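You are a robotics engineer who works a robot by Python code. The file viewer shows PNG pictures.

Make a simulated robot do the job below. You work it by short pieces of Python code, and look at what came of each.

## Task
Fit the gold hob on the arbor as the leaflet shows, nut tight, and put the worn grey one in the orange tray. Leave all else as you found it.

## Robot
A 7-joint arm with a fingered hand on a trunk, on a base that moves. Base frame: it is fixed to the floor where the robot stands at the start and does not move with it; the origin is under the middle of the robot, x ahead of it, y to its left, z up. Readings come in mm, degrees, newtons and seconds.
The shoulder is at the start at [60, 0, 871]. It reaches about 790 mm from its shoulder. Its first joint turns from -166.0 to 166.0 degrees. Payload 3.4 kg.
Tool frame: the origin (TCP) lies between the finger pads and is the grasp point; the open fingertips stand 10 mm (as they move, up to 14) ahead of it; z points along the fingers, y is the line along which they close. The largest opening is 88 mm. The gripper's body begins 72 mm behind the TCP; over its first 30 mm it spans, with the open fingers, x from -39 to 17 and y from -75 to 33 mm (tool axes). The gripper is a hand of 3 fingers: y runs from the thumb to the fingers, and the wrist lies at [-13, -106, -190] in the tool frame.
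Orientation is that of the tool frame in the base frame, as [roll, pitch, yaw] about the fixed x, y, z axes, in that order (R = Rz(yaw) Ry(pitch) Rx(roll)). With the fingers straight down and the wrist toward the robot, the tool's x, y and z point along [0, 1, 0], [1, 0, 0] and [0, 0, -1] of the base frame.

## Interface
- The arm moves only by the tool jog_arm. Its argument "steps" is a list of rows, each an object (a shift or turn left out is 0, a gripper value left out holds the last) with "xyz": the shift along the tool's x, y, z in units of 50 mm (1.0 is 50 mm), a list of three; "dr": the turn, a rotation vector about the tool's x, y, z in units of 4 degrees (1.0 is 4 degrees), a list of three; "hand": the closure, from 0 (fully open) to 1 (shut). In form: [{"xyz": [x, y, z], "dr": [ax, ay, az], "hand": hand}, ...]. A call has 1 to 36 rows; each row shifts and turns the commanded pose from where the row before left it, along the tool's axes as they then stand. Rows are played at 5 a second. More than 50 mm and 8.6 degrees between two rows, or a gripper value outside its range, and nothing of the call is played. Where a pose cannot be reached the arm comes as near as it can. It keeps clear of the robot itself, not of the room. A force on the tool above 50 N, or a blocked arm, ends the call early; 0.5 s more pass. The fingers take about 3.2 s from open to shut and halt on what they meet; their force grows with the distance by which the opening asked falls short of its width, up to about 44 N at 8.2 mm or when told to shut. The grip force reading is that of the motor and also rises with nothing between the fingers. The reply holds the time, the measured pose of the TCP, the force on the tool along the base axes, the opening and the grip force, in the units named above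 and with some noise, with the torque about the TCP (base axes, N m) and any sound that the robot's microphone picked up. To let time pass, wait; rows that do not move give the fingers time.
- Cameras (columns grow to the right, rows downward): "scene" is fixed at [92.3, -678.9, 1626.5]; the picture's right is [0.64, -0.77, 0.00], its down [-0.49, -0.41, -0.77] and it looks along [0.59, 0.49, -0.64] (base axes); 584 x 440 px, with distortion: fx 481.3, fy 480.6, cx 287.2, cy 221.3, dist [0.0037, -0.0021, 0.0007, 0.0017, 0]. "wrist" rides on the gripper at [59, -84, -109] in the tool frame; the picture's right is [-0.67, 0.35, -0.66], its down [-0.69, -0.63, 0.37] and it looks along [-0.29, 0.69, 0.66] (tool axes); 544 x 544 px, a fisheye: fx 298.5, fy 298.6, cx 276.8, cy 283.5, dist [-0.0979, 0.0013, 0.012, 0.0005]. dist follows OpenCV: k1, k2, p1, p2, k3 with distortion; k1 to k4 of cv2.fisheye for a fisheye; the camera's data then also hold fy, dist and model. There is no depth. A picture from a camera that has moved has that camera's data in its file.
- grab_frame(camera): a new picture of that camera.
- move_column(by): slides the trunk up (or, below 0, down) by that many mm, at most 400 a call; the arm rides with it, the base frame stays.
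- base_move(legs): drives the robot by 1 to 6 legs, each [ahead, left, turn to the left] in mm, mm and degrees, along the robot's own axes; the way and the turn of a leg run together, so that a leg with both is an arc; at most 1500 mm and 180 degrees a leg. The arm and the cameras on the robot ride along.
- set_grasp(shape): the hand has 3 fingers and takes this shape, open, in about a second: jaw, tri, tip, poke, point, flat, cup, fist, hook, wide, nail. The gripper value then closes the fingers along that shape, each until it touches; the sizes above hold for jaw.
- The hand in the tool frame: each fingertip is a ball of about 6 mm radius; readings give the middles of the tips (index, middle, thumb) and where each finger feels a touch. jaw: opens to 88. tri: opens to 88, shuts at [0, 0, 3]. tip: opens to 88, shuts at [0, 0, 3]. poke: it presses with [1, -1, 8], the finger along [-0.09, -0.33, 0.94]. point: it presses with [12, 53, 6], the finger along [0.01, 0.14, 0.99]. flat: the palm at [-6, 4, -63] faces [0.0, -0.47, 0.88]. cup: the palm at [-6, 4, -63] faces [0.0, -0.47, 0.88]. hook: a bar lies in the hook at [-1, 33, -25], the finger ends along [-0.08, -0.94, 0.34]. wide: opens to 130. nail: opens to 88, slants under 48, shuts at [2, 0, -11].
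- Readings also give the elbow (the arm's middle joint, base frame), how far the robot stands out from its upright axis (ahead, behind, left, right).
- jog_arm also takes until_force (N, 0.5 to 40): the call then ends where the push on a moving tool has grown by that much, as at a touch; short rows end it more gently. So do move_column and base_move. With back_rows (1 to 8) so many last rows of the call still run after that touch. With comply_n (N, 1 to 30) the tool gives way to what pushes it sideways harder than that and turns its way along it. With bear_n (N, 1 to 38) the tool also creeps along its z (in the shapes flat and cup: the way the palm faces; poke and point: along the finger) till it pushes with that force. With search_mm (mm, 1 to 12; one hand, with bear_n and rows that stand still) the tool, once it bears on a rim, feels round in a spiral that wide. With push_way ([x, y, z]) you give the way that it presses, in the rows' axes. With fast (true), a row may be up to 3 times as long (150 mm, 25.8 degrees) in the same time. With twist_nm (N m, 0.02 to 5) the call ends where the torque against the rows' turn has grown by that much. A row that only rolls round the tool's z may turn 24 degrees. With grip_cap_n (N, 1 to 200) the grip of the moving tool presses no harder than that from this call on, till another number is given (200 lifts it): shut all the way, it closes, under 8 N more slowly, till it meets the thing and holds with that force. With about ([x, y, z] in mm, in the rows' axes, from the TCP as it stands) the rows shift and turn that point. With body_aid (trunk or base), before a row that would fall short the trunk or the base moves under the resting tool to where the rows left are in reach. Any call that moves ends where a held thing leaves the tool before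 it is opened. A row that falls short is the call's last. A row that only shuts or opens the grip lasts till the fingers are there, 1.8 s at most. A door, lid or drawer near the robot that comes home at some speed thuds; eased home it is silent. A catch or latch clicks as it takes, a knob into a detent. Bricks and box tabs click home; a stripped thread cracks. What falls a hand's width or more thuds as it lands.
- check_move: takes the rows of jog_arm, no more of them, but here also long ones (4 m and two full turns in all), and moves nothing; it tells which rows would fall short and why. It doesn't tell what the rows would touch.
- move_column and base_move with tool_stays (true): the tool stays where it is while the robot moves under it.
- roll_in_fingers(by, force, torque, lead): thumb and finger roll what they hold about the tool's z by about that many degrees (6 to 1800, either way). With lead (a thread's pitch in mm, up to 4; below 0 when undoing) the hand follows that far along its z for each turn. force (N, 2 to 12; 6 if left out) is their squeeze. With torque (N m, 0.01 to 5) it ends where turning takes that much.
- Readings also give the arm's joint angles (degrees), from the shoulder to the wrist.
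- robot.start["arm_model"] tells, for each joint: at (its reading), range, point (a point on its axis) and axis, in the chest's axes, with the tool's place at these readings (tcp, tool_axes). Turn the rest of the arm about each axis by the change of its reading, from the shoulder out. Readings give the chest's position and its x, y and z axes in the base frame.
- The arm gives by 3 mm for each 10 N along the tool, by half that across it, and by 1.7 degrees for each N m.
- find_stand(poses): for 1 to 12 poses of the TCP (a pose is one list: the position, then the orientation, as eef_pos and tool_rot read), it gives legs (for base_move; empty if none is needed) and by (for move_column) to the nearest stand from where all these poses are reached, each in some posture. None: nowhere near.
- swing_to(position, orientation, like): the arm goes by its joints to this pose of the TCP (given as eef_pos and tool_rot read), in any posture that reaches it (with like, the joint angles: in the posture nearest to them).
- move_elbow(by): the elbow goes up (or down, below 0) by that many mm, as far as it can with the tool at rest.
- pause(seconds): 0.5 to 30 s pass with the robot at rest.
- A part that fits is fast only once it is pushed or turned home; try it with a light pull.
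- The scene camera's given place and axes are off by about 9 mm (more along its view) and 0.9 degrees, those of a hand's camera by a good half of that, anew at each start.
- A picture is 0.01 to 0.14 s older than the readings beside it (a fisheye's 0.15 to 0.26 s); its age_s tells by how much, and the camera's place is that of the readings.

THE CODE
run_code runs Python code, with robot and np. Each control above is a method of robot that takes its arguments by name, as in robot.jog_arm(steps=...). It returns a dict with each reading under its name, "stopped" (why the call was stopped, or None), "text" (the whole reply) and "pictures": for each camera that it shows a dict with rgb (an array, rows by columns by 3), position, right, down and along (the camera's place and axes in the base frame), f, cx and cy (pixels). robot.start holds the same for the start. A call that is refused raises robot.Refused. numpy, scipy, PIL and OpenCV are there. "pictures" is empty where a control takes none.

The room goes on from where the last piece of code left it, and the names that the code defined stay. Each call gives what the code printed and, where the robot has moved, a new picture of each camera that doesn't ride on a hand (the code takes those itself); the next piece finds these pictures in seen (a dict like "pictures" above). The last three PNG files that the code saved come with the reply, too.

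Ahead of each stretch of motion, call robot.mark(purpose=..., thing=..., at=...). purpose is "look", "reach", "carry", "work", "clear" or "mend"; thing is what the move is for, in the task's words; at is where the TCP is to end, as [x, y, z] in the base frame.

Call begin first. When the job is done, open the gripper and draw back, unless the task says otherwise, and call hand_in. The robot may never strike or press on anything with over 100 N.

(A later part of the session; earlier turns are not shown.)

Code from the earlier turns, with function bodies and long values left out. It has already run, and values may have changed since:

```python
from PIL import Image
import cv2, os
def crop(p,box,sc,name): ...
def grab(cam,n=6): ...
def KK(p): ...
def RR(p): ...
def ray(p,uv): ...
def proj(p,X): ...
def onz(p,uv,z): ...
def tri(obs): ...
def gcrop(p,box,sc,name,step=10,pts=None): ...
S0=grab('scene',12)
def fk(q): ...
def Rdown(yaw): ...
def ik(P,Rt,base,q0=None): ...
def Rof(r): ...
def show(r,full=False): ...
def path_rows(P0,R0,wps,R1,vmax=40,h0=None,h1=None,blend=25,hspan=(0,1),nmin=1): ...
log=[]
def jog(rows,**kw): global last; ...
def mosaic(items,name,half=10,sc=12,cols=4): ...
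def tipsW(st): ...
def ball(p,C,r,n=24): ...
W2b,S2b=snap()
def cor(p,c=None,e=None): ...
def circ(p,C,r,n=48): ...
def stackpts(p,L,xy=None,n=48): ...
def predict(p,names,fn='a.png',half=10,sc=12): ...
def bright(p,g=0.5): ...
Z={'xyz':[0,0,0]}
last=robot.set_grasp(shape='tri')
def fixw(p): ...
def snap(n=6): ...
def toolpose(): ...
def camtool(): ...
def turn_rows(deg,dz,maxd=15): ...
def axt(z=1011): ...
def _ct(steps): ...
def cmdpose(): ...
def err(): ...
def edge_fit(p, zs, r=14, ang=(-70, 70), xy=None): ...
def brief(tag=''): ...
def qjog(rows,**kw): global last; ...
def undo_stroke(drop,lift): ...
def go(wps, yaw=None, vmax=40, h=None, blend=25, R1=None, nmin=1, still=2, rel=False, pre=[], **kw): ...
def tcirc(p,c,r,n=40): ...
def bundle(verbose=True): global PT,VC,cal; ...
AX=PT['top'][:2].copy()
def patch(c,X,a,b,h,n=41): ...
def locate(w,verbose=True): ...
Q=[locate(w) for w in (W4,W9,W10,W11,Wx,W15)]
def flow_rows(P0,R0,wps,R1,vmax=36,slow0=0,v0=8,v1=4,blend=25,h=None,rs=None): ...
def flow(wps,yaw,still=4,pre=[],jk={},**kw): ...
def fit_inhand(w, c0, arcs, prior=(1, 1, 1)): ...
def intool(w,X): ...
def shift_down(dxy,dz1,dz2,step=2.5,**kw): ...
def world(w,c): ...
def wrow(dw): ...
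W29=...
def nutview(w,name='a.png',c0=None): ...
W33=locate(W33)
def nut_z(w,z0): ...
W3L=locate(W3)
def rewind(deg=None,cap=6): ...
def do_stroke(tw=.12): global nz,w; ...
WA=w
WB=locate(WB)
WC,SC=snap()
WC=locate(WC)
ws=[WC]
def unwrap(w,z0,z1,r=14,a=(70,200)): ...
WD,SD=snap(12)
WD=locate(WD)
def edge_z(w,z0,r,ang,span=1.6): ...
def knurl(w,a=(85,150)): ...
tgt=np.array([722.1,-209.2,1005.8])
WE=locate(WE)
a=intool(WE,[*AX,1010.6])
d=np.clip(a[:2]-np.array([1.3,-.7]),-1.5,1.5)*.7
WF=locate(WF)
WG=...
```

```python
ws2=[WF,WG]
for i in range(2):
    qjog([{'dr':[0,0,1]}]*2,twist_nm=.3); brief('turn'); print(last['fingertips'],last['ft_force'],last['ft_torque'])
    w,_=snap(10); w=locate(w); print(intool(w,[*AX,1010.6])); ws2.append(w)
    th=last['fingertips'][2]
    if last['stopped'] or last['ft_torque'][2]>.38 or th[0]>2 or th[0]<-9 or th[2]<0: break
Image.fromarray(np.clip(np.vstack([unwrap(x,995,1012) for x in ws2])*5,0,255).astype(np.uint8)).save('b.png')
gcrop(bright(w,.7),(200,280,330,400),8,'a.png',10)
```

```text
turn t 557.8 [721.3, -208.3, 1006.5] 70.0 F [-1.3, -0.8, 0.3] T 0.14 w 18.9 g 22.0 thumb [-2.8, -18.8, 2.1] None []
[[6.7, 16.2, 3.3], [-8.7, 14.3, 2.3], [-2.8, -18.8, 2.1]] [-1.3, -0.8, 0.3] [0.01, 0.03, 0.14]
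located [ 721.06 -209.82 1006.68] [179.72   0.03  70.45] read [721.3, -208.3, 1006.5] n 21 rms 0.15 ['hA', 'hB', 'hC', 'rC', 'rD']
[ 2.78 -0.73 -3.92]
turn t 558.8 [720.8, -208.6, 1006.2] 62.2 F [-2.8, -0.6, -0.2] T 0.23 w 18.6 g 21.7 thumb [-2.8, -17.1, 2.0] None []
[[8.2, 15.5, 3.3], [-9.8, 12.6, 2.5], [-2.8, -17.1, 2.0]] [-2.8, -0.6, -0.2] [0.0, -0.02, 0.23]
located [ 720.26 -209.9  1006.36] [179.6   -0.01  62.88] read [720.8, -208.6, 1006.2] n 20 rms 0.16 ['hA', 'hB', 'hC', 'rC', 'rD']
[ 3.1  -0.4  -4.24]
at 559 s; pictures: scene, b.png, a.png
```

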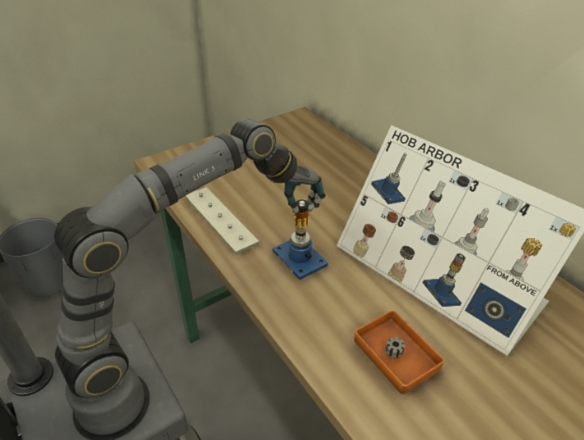

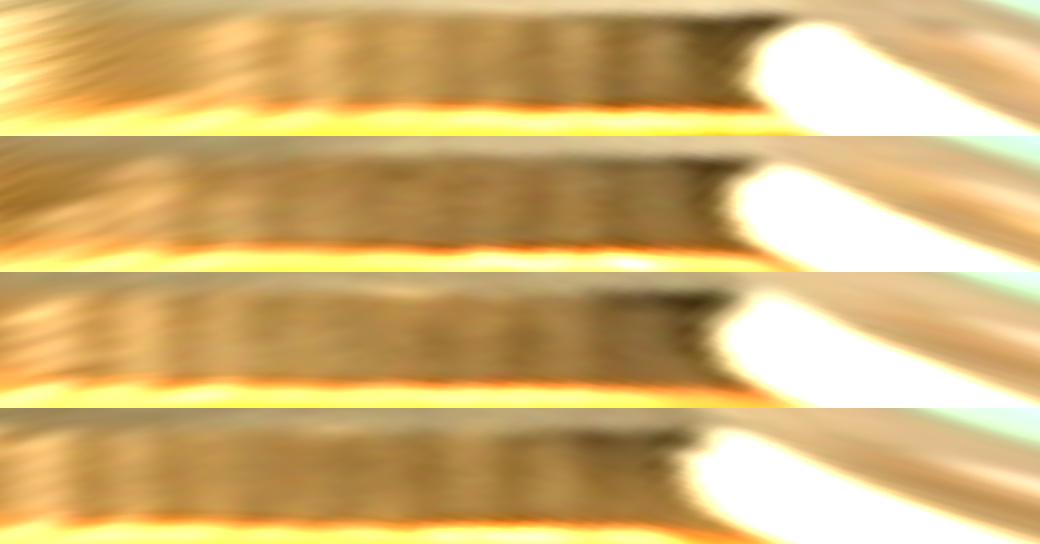

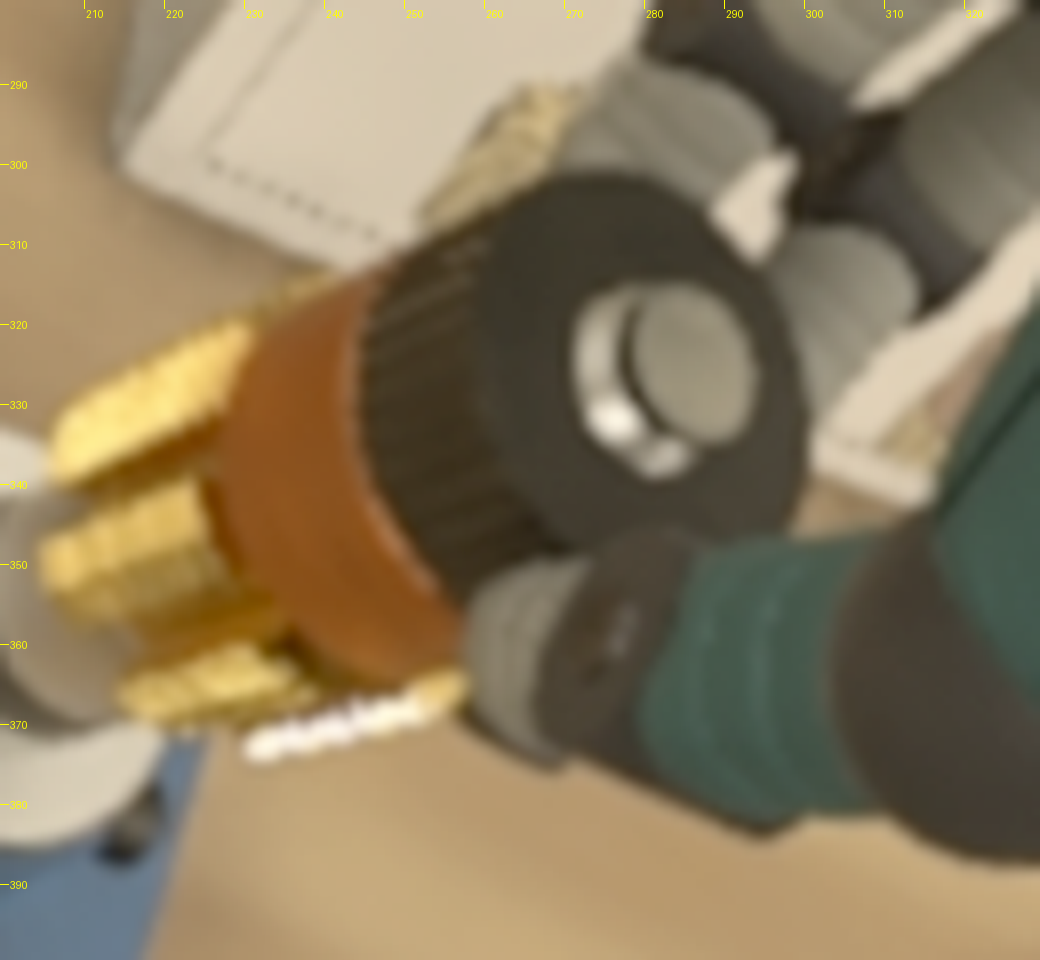

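```python
for i in range(2):
    a=intool(ws2[-1],[*AX,1010.6]); sx=float(np.clip(a[0]-2.0,-1,1))
    qjog([{'dr':[0,0,.9],'xyz':[sx/100,0,0],'hand':1}]*2,twist_nm=.25,grip_cap_n=31); brief('turn'); print(last['fingertips'],last['ft_force'],last['ft_torque'])
    w,_=snap(10); w=locate(w); a=intool(w,[*AX,1010.6]); print(a); ws2.append(w)
    th=last['fingertips'][2]
    if last['stopped'] or last['ft_torque'][2]>.36 or th[0]-a[0]>0 or th[0]-a[0]<-8 or th[2]<0: break
Image.fromarray(np.clip(np.vstack([unwrap(x,995,1012) for x in ws2])*5,0,255).astype(np.uint8)).save('b.png')
gcrop(bright(w,.7),(200,280,330,400),8,'a.png',10)
```

```text
turn t 559.8 [720.9, -210.9, 1006.1] 55.0 F [-6.8, -5.3, 0.0] T 0.2 w 16.1 g 30.9 thumb [-3.5, -16.3, 2.1] None []
[[10.2, 16.5, 3.2], [-10.4, 12.1, 2.2], [-3.5, -16.3, 2.1]] [-6.8, -5.3, 0.0] [0.05, -0.09, 0.2]
located [ 719.31 -210.43 1006.24] [179.81  -0.01  56.1 ] read [720.9, -210.9, 1006.1] n 19 rms 0.17 ['hA', 'hB', 'hC', 'rC', 'rD']
[ 3.99 -0.28 -4.36]
turn t 560.7 [720.8, -210.7, 1005.9] 47.9 F [-10.3, -6.7, -0.6] T 0.19 w 15.1 g 31.0 thumb [-4.5, -15.6, 1.2] None []
[[11.1, 15.0, 3.2], [-10.3, 10.9, 2.1], [-4.5, -15.6, 1.2]] [-10.3, -6.7, -0.6] [0.01, -0.03, 0.19]
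located [ 719.21 -209.84 1005.9 ] [179.52   0.21  48.44] read [720.8, -210.7, 1005.9] n 23 rms 0.16 ['hA', 'hB', 'hC', 'rC', 'rD']
[ 3.53 -0.31 -4.72]
at 561 s; pictures: scene, b.png, a.png
```

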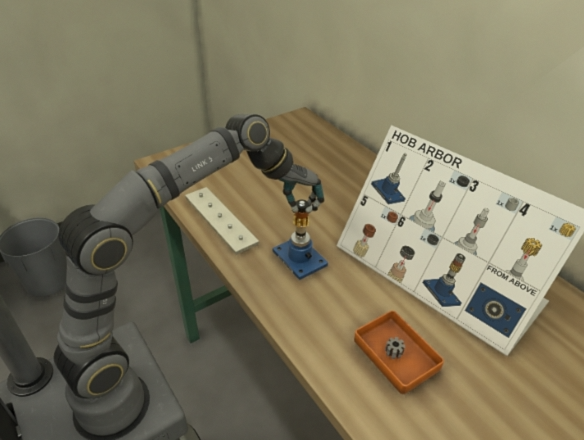

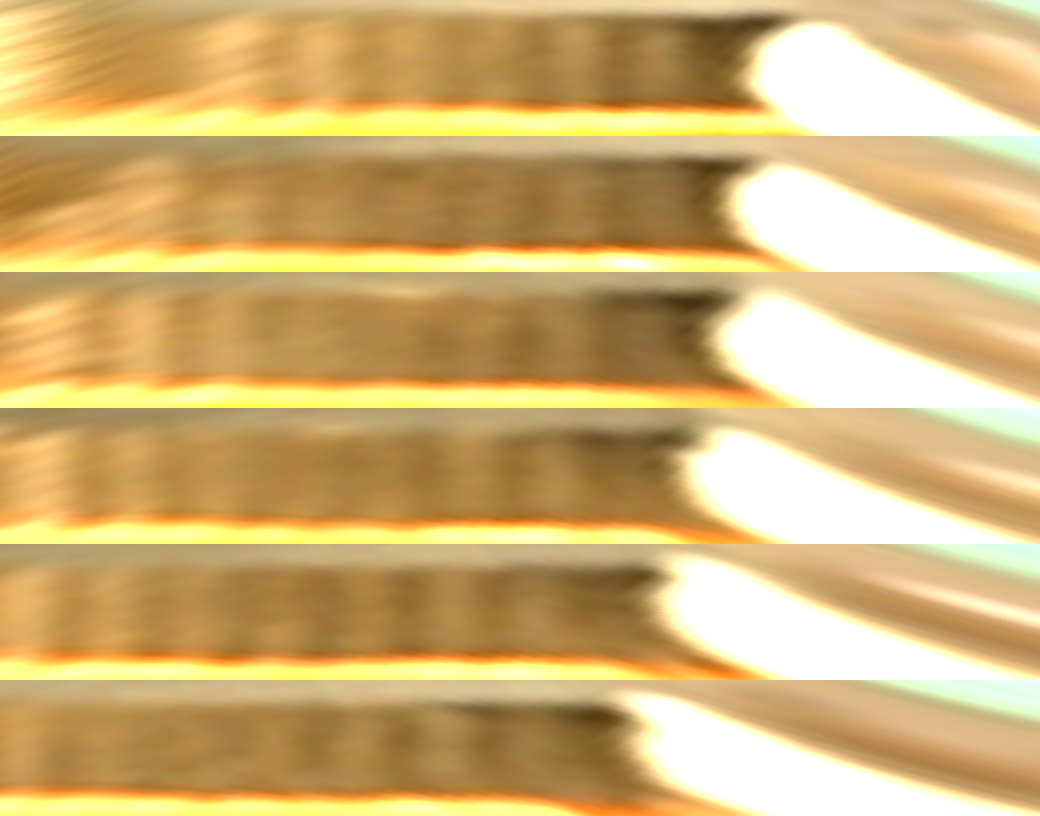

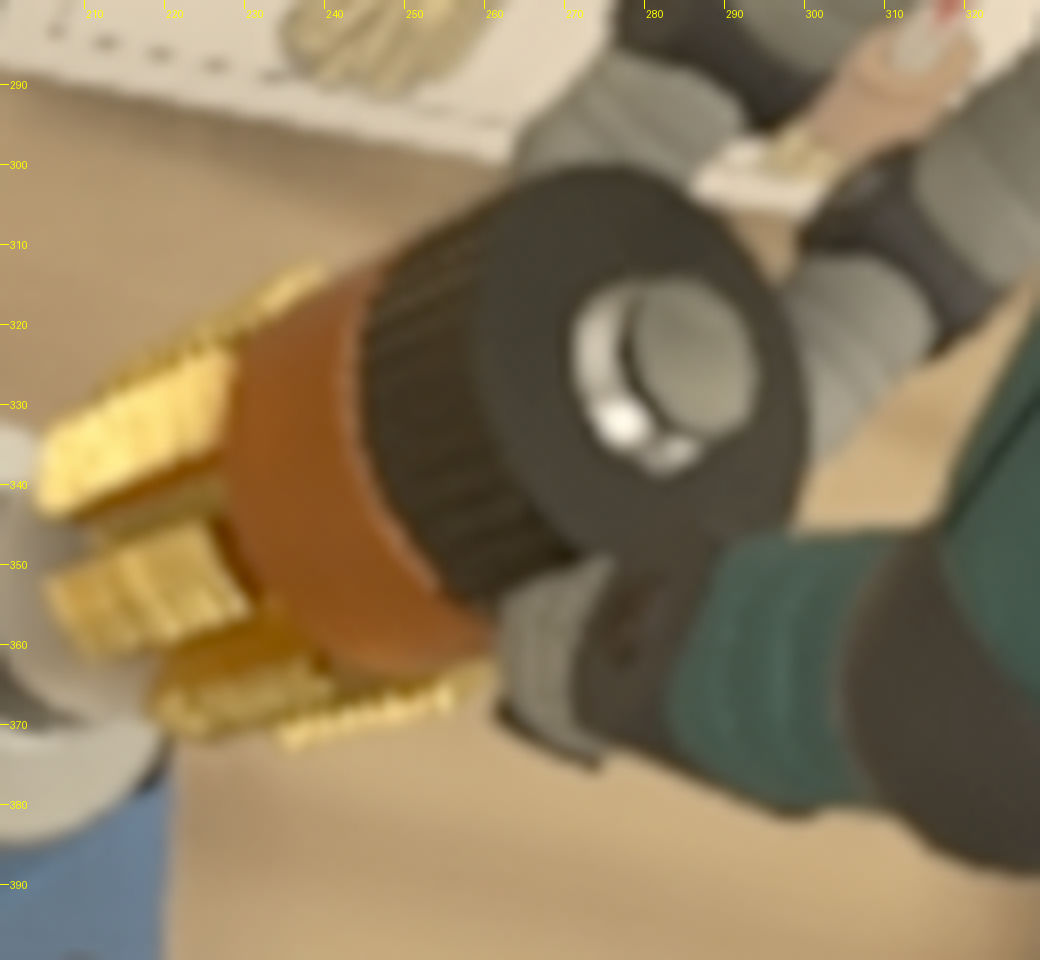

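```python
WH,_=snap(20); WH=locate(WH)
from scipy.ndimage import gaussian_filter1d, map_coordinates
def prof(w,z0,r,ang,span=3):
    c=cor(w); d=AX-c['position'][:2]; a0=np.arctan2(d[1],d[0])
    zz=np.arange(z0-span,z0+span,.02); t=a0+np.radians(np.linspace(*ang,80))
    X=np.stack([AX[0]+r*np.cos(t)[None]+0*zz[:,None],AX[1]+r*np.sin(t)[None]+0*zz[:,None],zz[:,None]+0*t[None]],-1)
    uv=proj(c,X.reshape(-1,3))
    v=np.stack([map_coordinates(w['rgb'][...,k].astype(float),[uv[:,1],uv[:,0]],order=3) for k in range(3)],-1).reshape(len(zz),len(t),3).mean(1)
    return zz,v
def ez(w,z0,r,ang,span=1.5):
    zz,v=prof(w,z0,r,ang,span+1.5); g=np.linalg.norm(gaussian_filter1d(v,15,axis=0,order=1),axis=1); g[np.abs(zz-z0)>span]=0
    return zz[g.argmax()]
for n,w in [('start far',locate(W2b,False)),('start',W3L),('WA',WA),('WB',WB),('WC',WC),('WD',WD),('WE',WE),('WG',WG),('3',ws2[2]),('4',ws2[3]),('5',ws2[4]),('WH',WH)]:
    far=ez(w,1010.7,14,(-30,5)); nb=ez(w,997.4,14,(150,195)); bo=ez(w,1009.8,6,(150,210)); sbm=ez(w,980.7,14,(150,195)); tf=ez(w,1014.6,5,(-40,40))
    zz,v=prof(w,1012.7,5.5,(150,210),1.3); dk=zz[v.mean(1).argmin()]
    print('%10s'%n,'far-topfar %.2f bore-dark %.2f bore-topfar %.2f bottom-spacerbottom %.2f'%(far-tf,bo-dk,bo-tf,nb-sbm),np.array([far,nb,bo,sbm,tf,dk]))
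mosaic([('start',bright(W3L,.5),proj(cor(W3L),[*AX,1008])[0]),('now',bright(WH,.5),proj(cor(WH),[*AX,1008])[0])],'a.png',half=40,sc=8,cols=2)
```

```text
located [ 719.21 -209.84 1005.9 ] [179.52   0.21  48.44] read [720.8, -210.7, 1005.9] n 23 rms 0.16 ['hA', 'hB', 'hC', 'rC', 'rD']
 start far far-topfar -3.68 bore-dark -4.56 bore-topfar -5.40 bottom-spacerbottom 17.10 [1010.76  997.12 1009.04  980.02 1014.44 1013.6 ]
     start far-topfar -3.44 bore-dark -4.12 bore-topfar -4.42 bottom-spacerbottom 16.76 [1010.62  997.22 1009.64  980.46 1014.06 1013.76]
        WA far-topfar -3.66 bore-dark -3.78 bore-topfar -4.54 bottom-spacerbottom 18.48 [1010.98  997.7  1010.1   979.22 1014.64 1013.88]
        WB far-topfar -2.38 bore-dark -3.96 bore-topfar -3.46 bottom-spacerbottom 16.26 [1010.74  997.26 1009.66  981.   1013.12 1013.62]
        WC far-topfar -3.72 bore-dark -3.58 bore-topfar -4.56 bottom-spacerbottom 18.74 [1011.24  997.96 1010.4   979.22 1014.96 1013.98]
        WD far-topfar -3.76 bore-dark -3.86 bore-topfar -4.66 bottom-spacerbottom 16.82 [1010.5   997.2  1009.6   980.38 1014.26 1013.46]
        WE far-topfar -3.66 bore-dark -3.54 bore-topfar -4.46 bottom-spacerbottom 18.72 [1011.24  997.94 1010.44  979.22 1014.9  1013.98]
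        WG far-topfar -3.74 bore-dark -3.80 bore-topfar -4.66 bottom-spacerbottom 18.04 [1010.6   997.26 1009.68  979.22 1014.34 1013.48]
         3 far-topfar -3.62 bore-dark -4.18 bore-topfar -4.68 bottom-spacerbottom 16.78 [1010.84  997.42 1009.78  980.64 1014.46 1013.96]
         4 far-topfar -3.58 bore-dark -4.20 bore-topfar -4.78 bottom-spacerbottom 16.84 [1010.62  997.02 1009.42  980.18 1014.2  1013.62]
         5 far-topfar -3.66 bore-dark -4.34 bore-topfar -4.78 bottom-spacerbottom 16.86 [1010.6   997.04 1009.48  980.18 1014.26 1013.82]
        WH far-topfar -3.54 bore-dark -4.20 bore-topfar -4.64 bottom-spacerbottom 16.94 [1010.54  996.98 1009.44  980.04 1014.08 1013.64]
at 561 s; pictures: a.png
```

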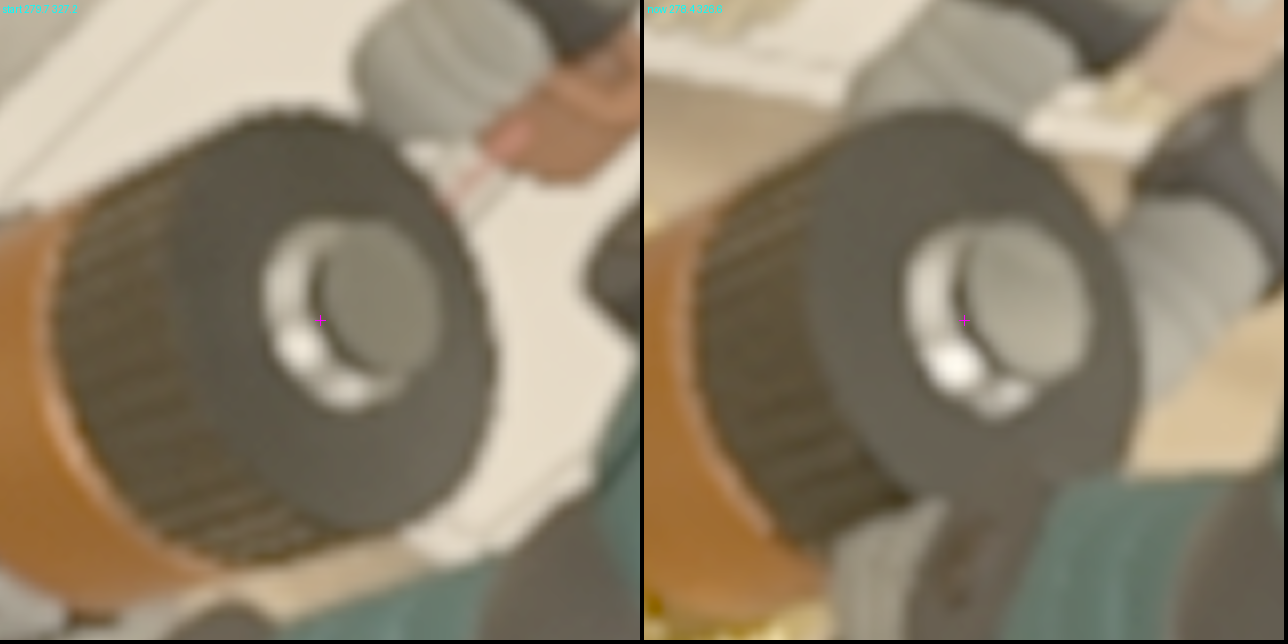

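```python
robot.mark(purpose='clear',thing='nut',at=[630,-170,1110])
jog([{'hand':.42}])
flow([55,[630,-170,1110]],75,slow0=20,v0=10,v1=6,vmax=24,h=0.0,still=3,jk={'grip_cap_n':200})
WZ,SZ=snap(12)
mosaic([('S0',S0,(300,235)),('now',SZ,(300,235))],'a.png',half=50,sc=6,cols=2)
gcrop(WZ,(0,0,544,544),2,'b.png',50)
Image.fromarray(np.clip(np.abs(SZ['rgb'].astype(int)-S0['rgb'])*3,0,255).astype(np.uint8)).resize((1168,880)).save('c.png')
for p in (S0,SZ): print(p['rgb'][196:221,300:303].mean(1)[:,0].round())
print([l for t in log for l in t.split('\n') if any(k in l.lower() for k in ('sound','heard','thud','crack','click'))])
```

```text
time: 562.7 | eef_pos: [721.9, -209.1, 1005.3] | tool_rot: [179.6, 0.2, 47.9] | ft_force: [-0.6, -0.2, 0.2] | mean force: [-4.62, -3.71, -0.26] | ft_torque: [-0.04, 0.01, 0.05] | grip_width: 50.8 | finger_force: 0.1 | fingertips: [[6.8, 32.5, 3.4], [-7.5, 31.8, 3.6], [0.3, -34.3, 2.0]] | joint angles: [-8.3, 8.9, -0.5, 73.9, -22.2, 66.7, 38.0] | joints allow a turn about the tool's z of: [60.0, -100.0]
time: 565.4 | eef_pos: [629.3, -167.4, 1110.1] | tool_rot: [179.6, 0.1, 74.8] | ft_force: [-0.6, 0.4, -1.1] | mean force: [0.03, -0.06, 0.15] | ft_torque: [0.04, -0.01, 0.0] | grip_width: 87.0 | finger_force: 0.0 | fingertips: [[6.6, 48.2, 3.1], [-6.6, 50.0, 3.9], [-0.2, -50.1, 1.7]] | joint angles: [-3.8, -6.5, -0.1, 70.7, -2.3, 78.6, 3.4] | joints allow a turn about the tool's z of: [70.0, -70.0]
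   aim [ 630. -170. 1110.] 13
[150. 151. 146. 104.  97. 190. 200. 168. 185. 188.  93.  54.  39.  28.
  29.  41.  81. 106.  93.  90.  89.  84.  86. 103.  99.]
[150. 151. 146. 105.  97. 189. 200. 167. 183. 187.  91.  52.  37.  26.
  26.  37.  71.  98.  88.  85.  84.  80.  97. 134. 131.]
[]
at 565 s; pictures: scene, a.png, b.png, c.png
```

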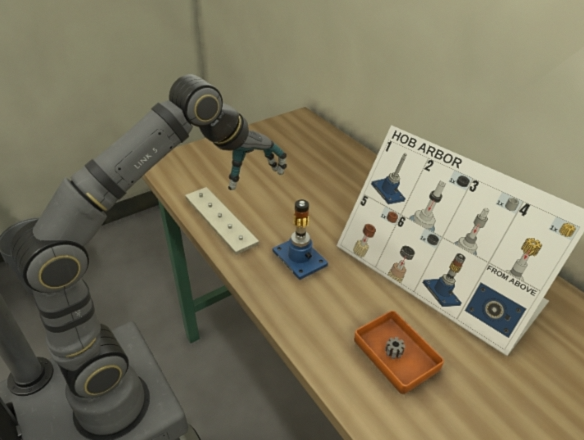

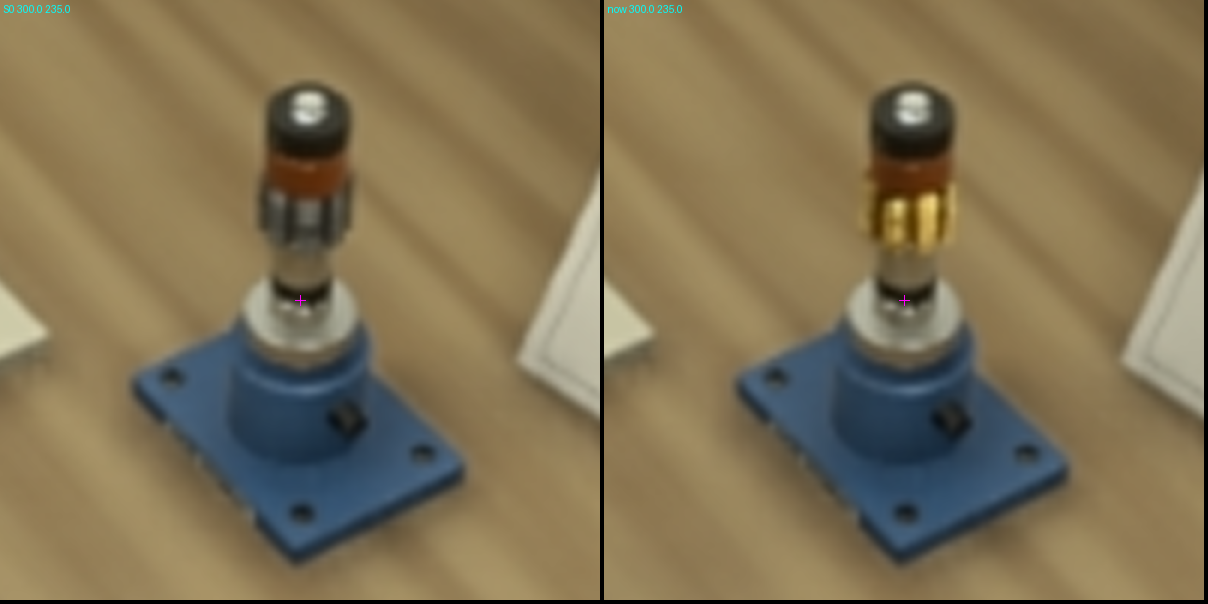

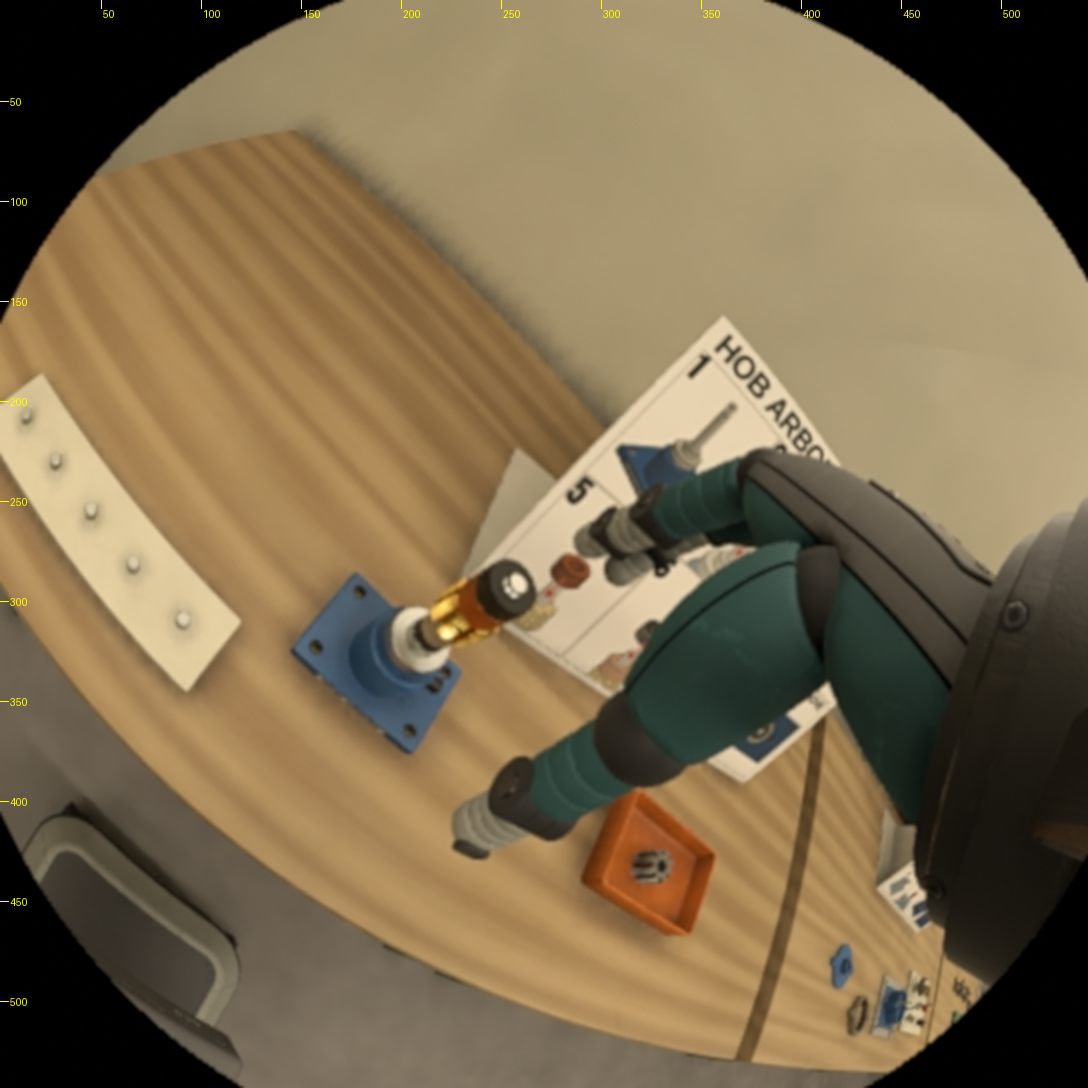

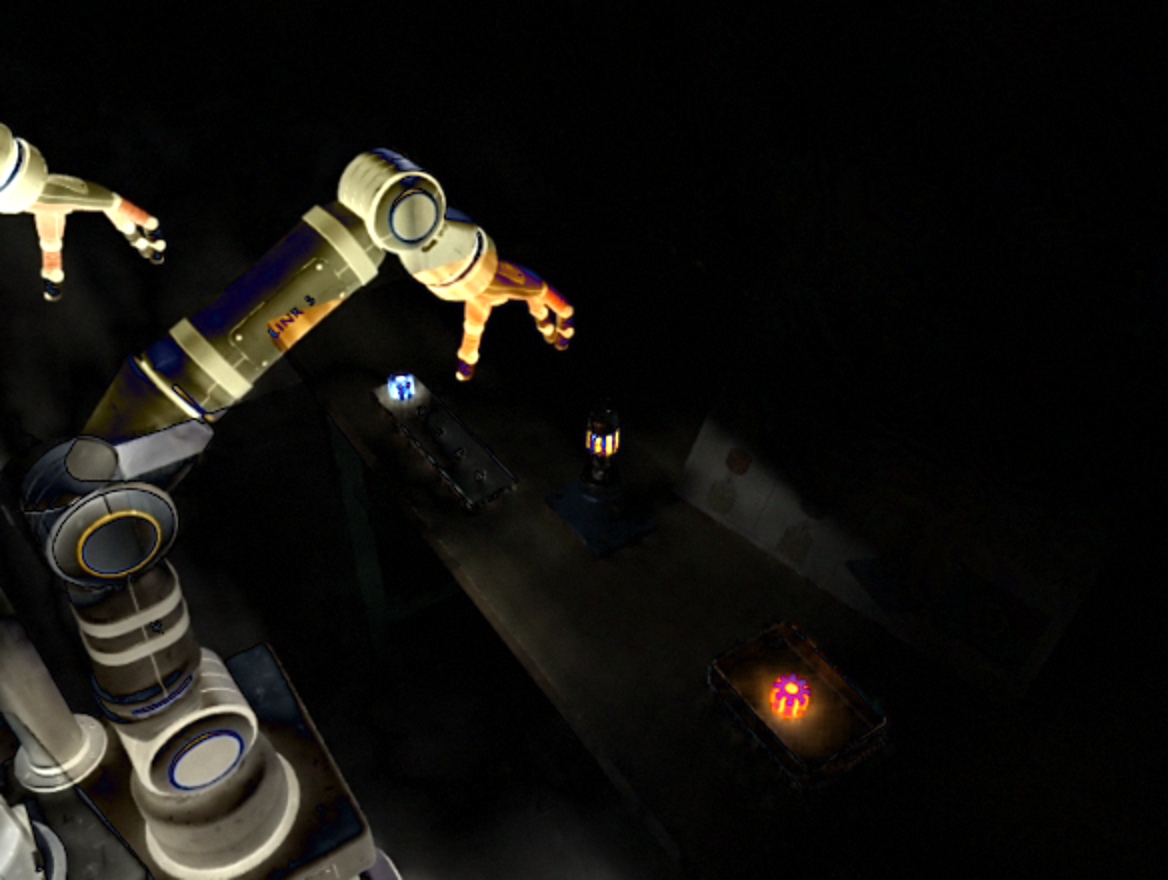

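Request:
hand_in()

```text
Handed in.
```

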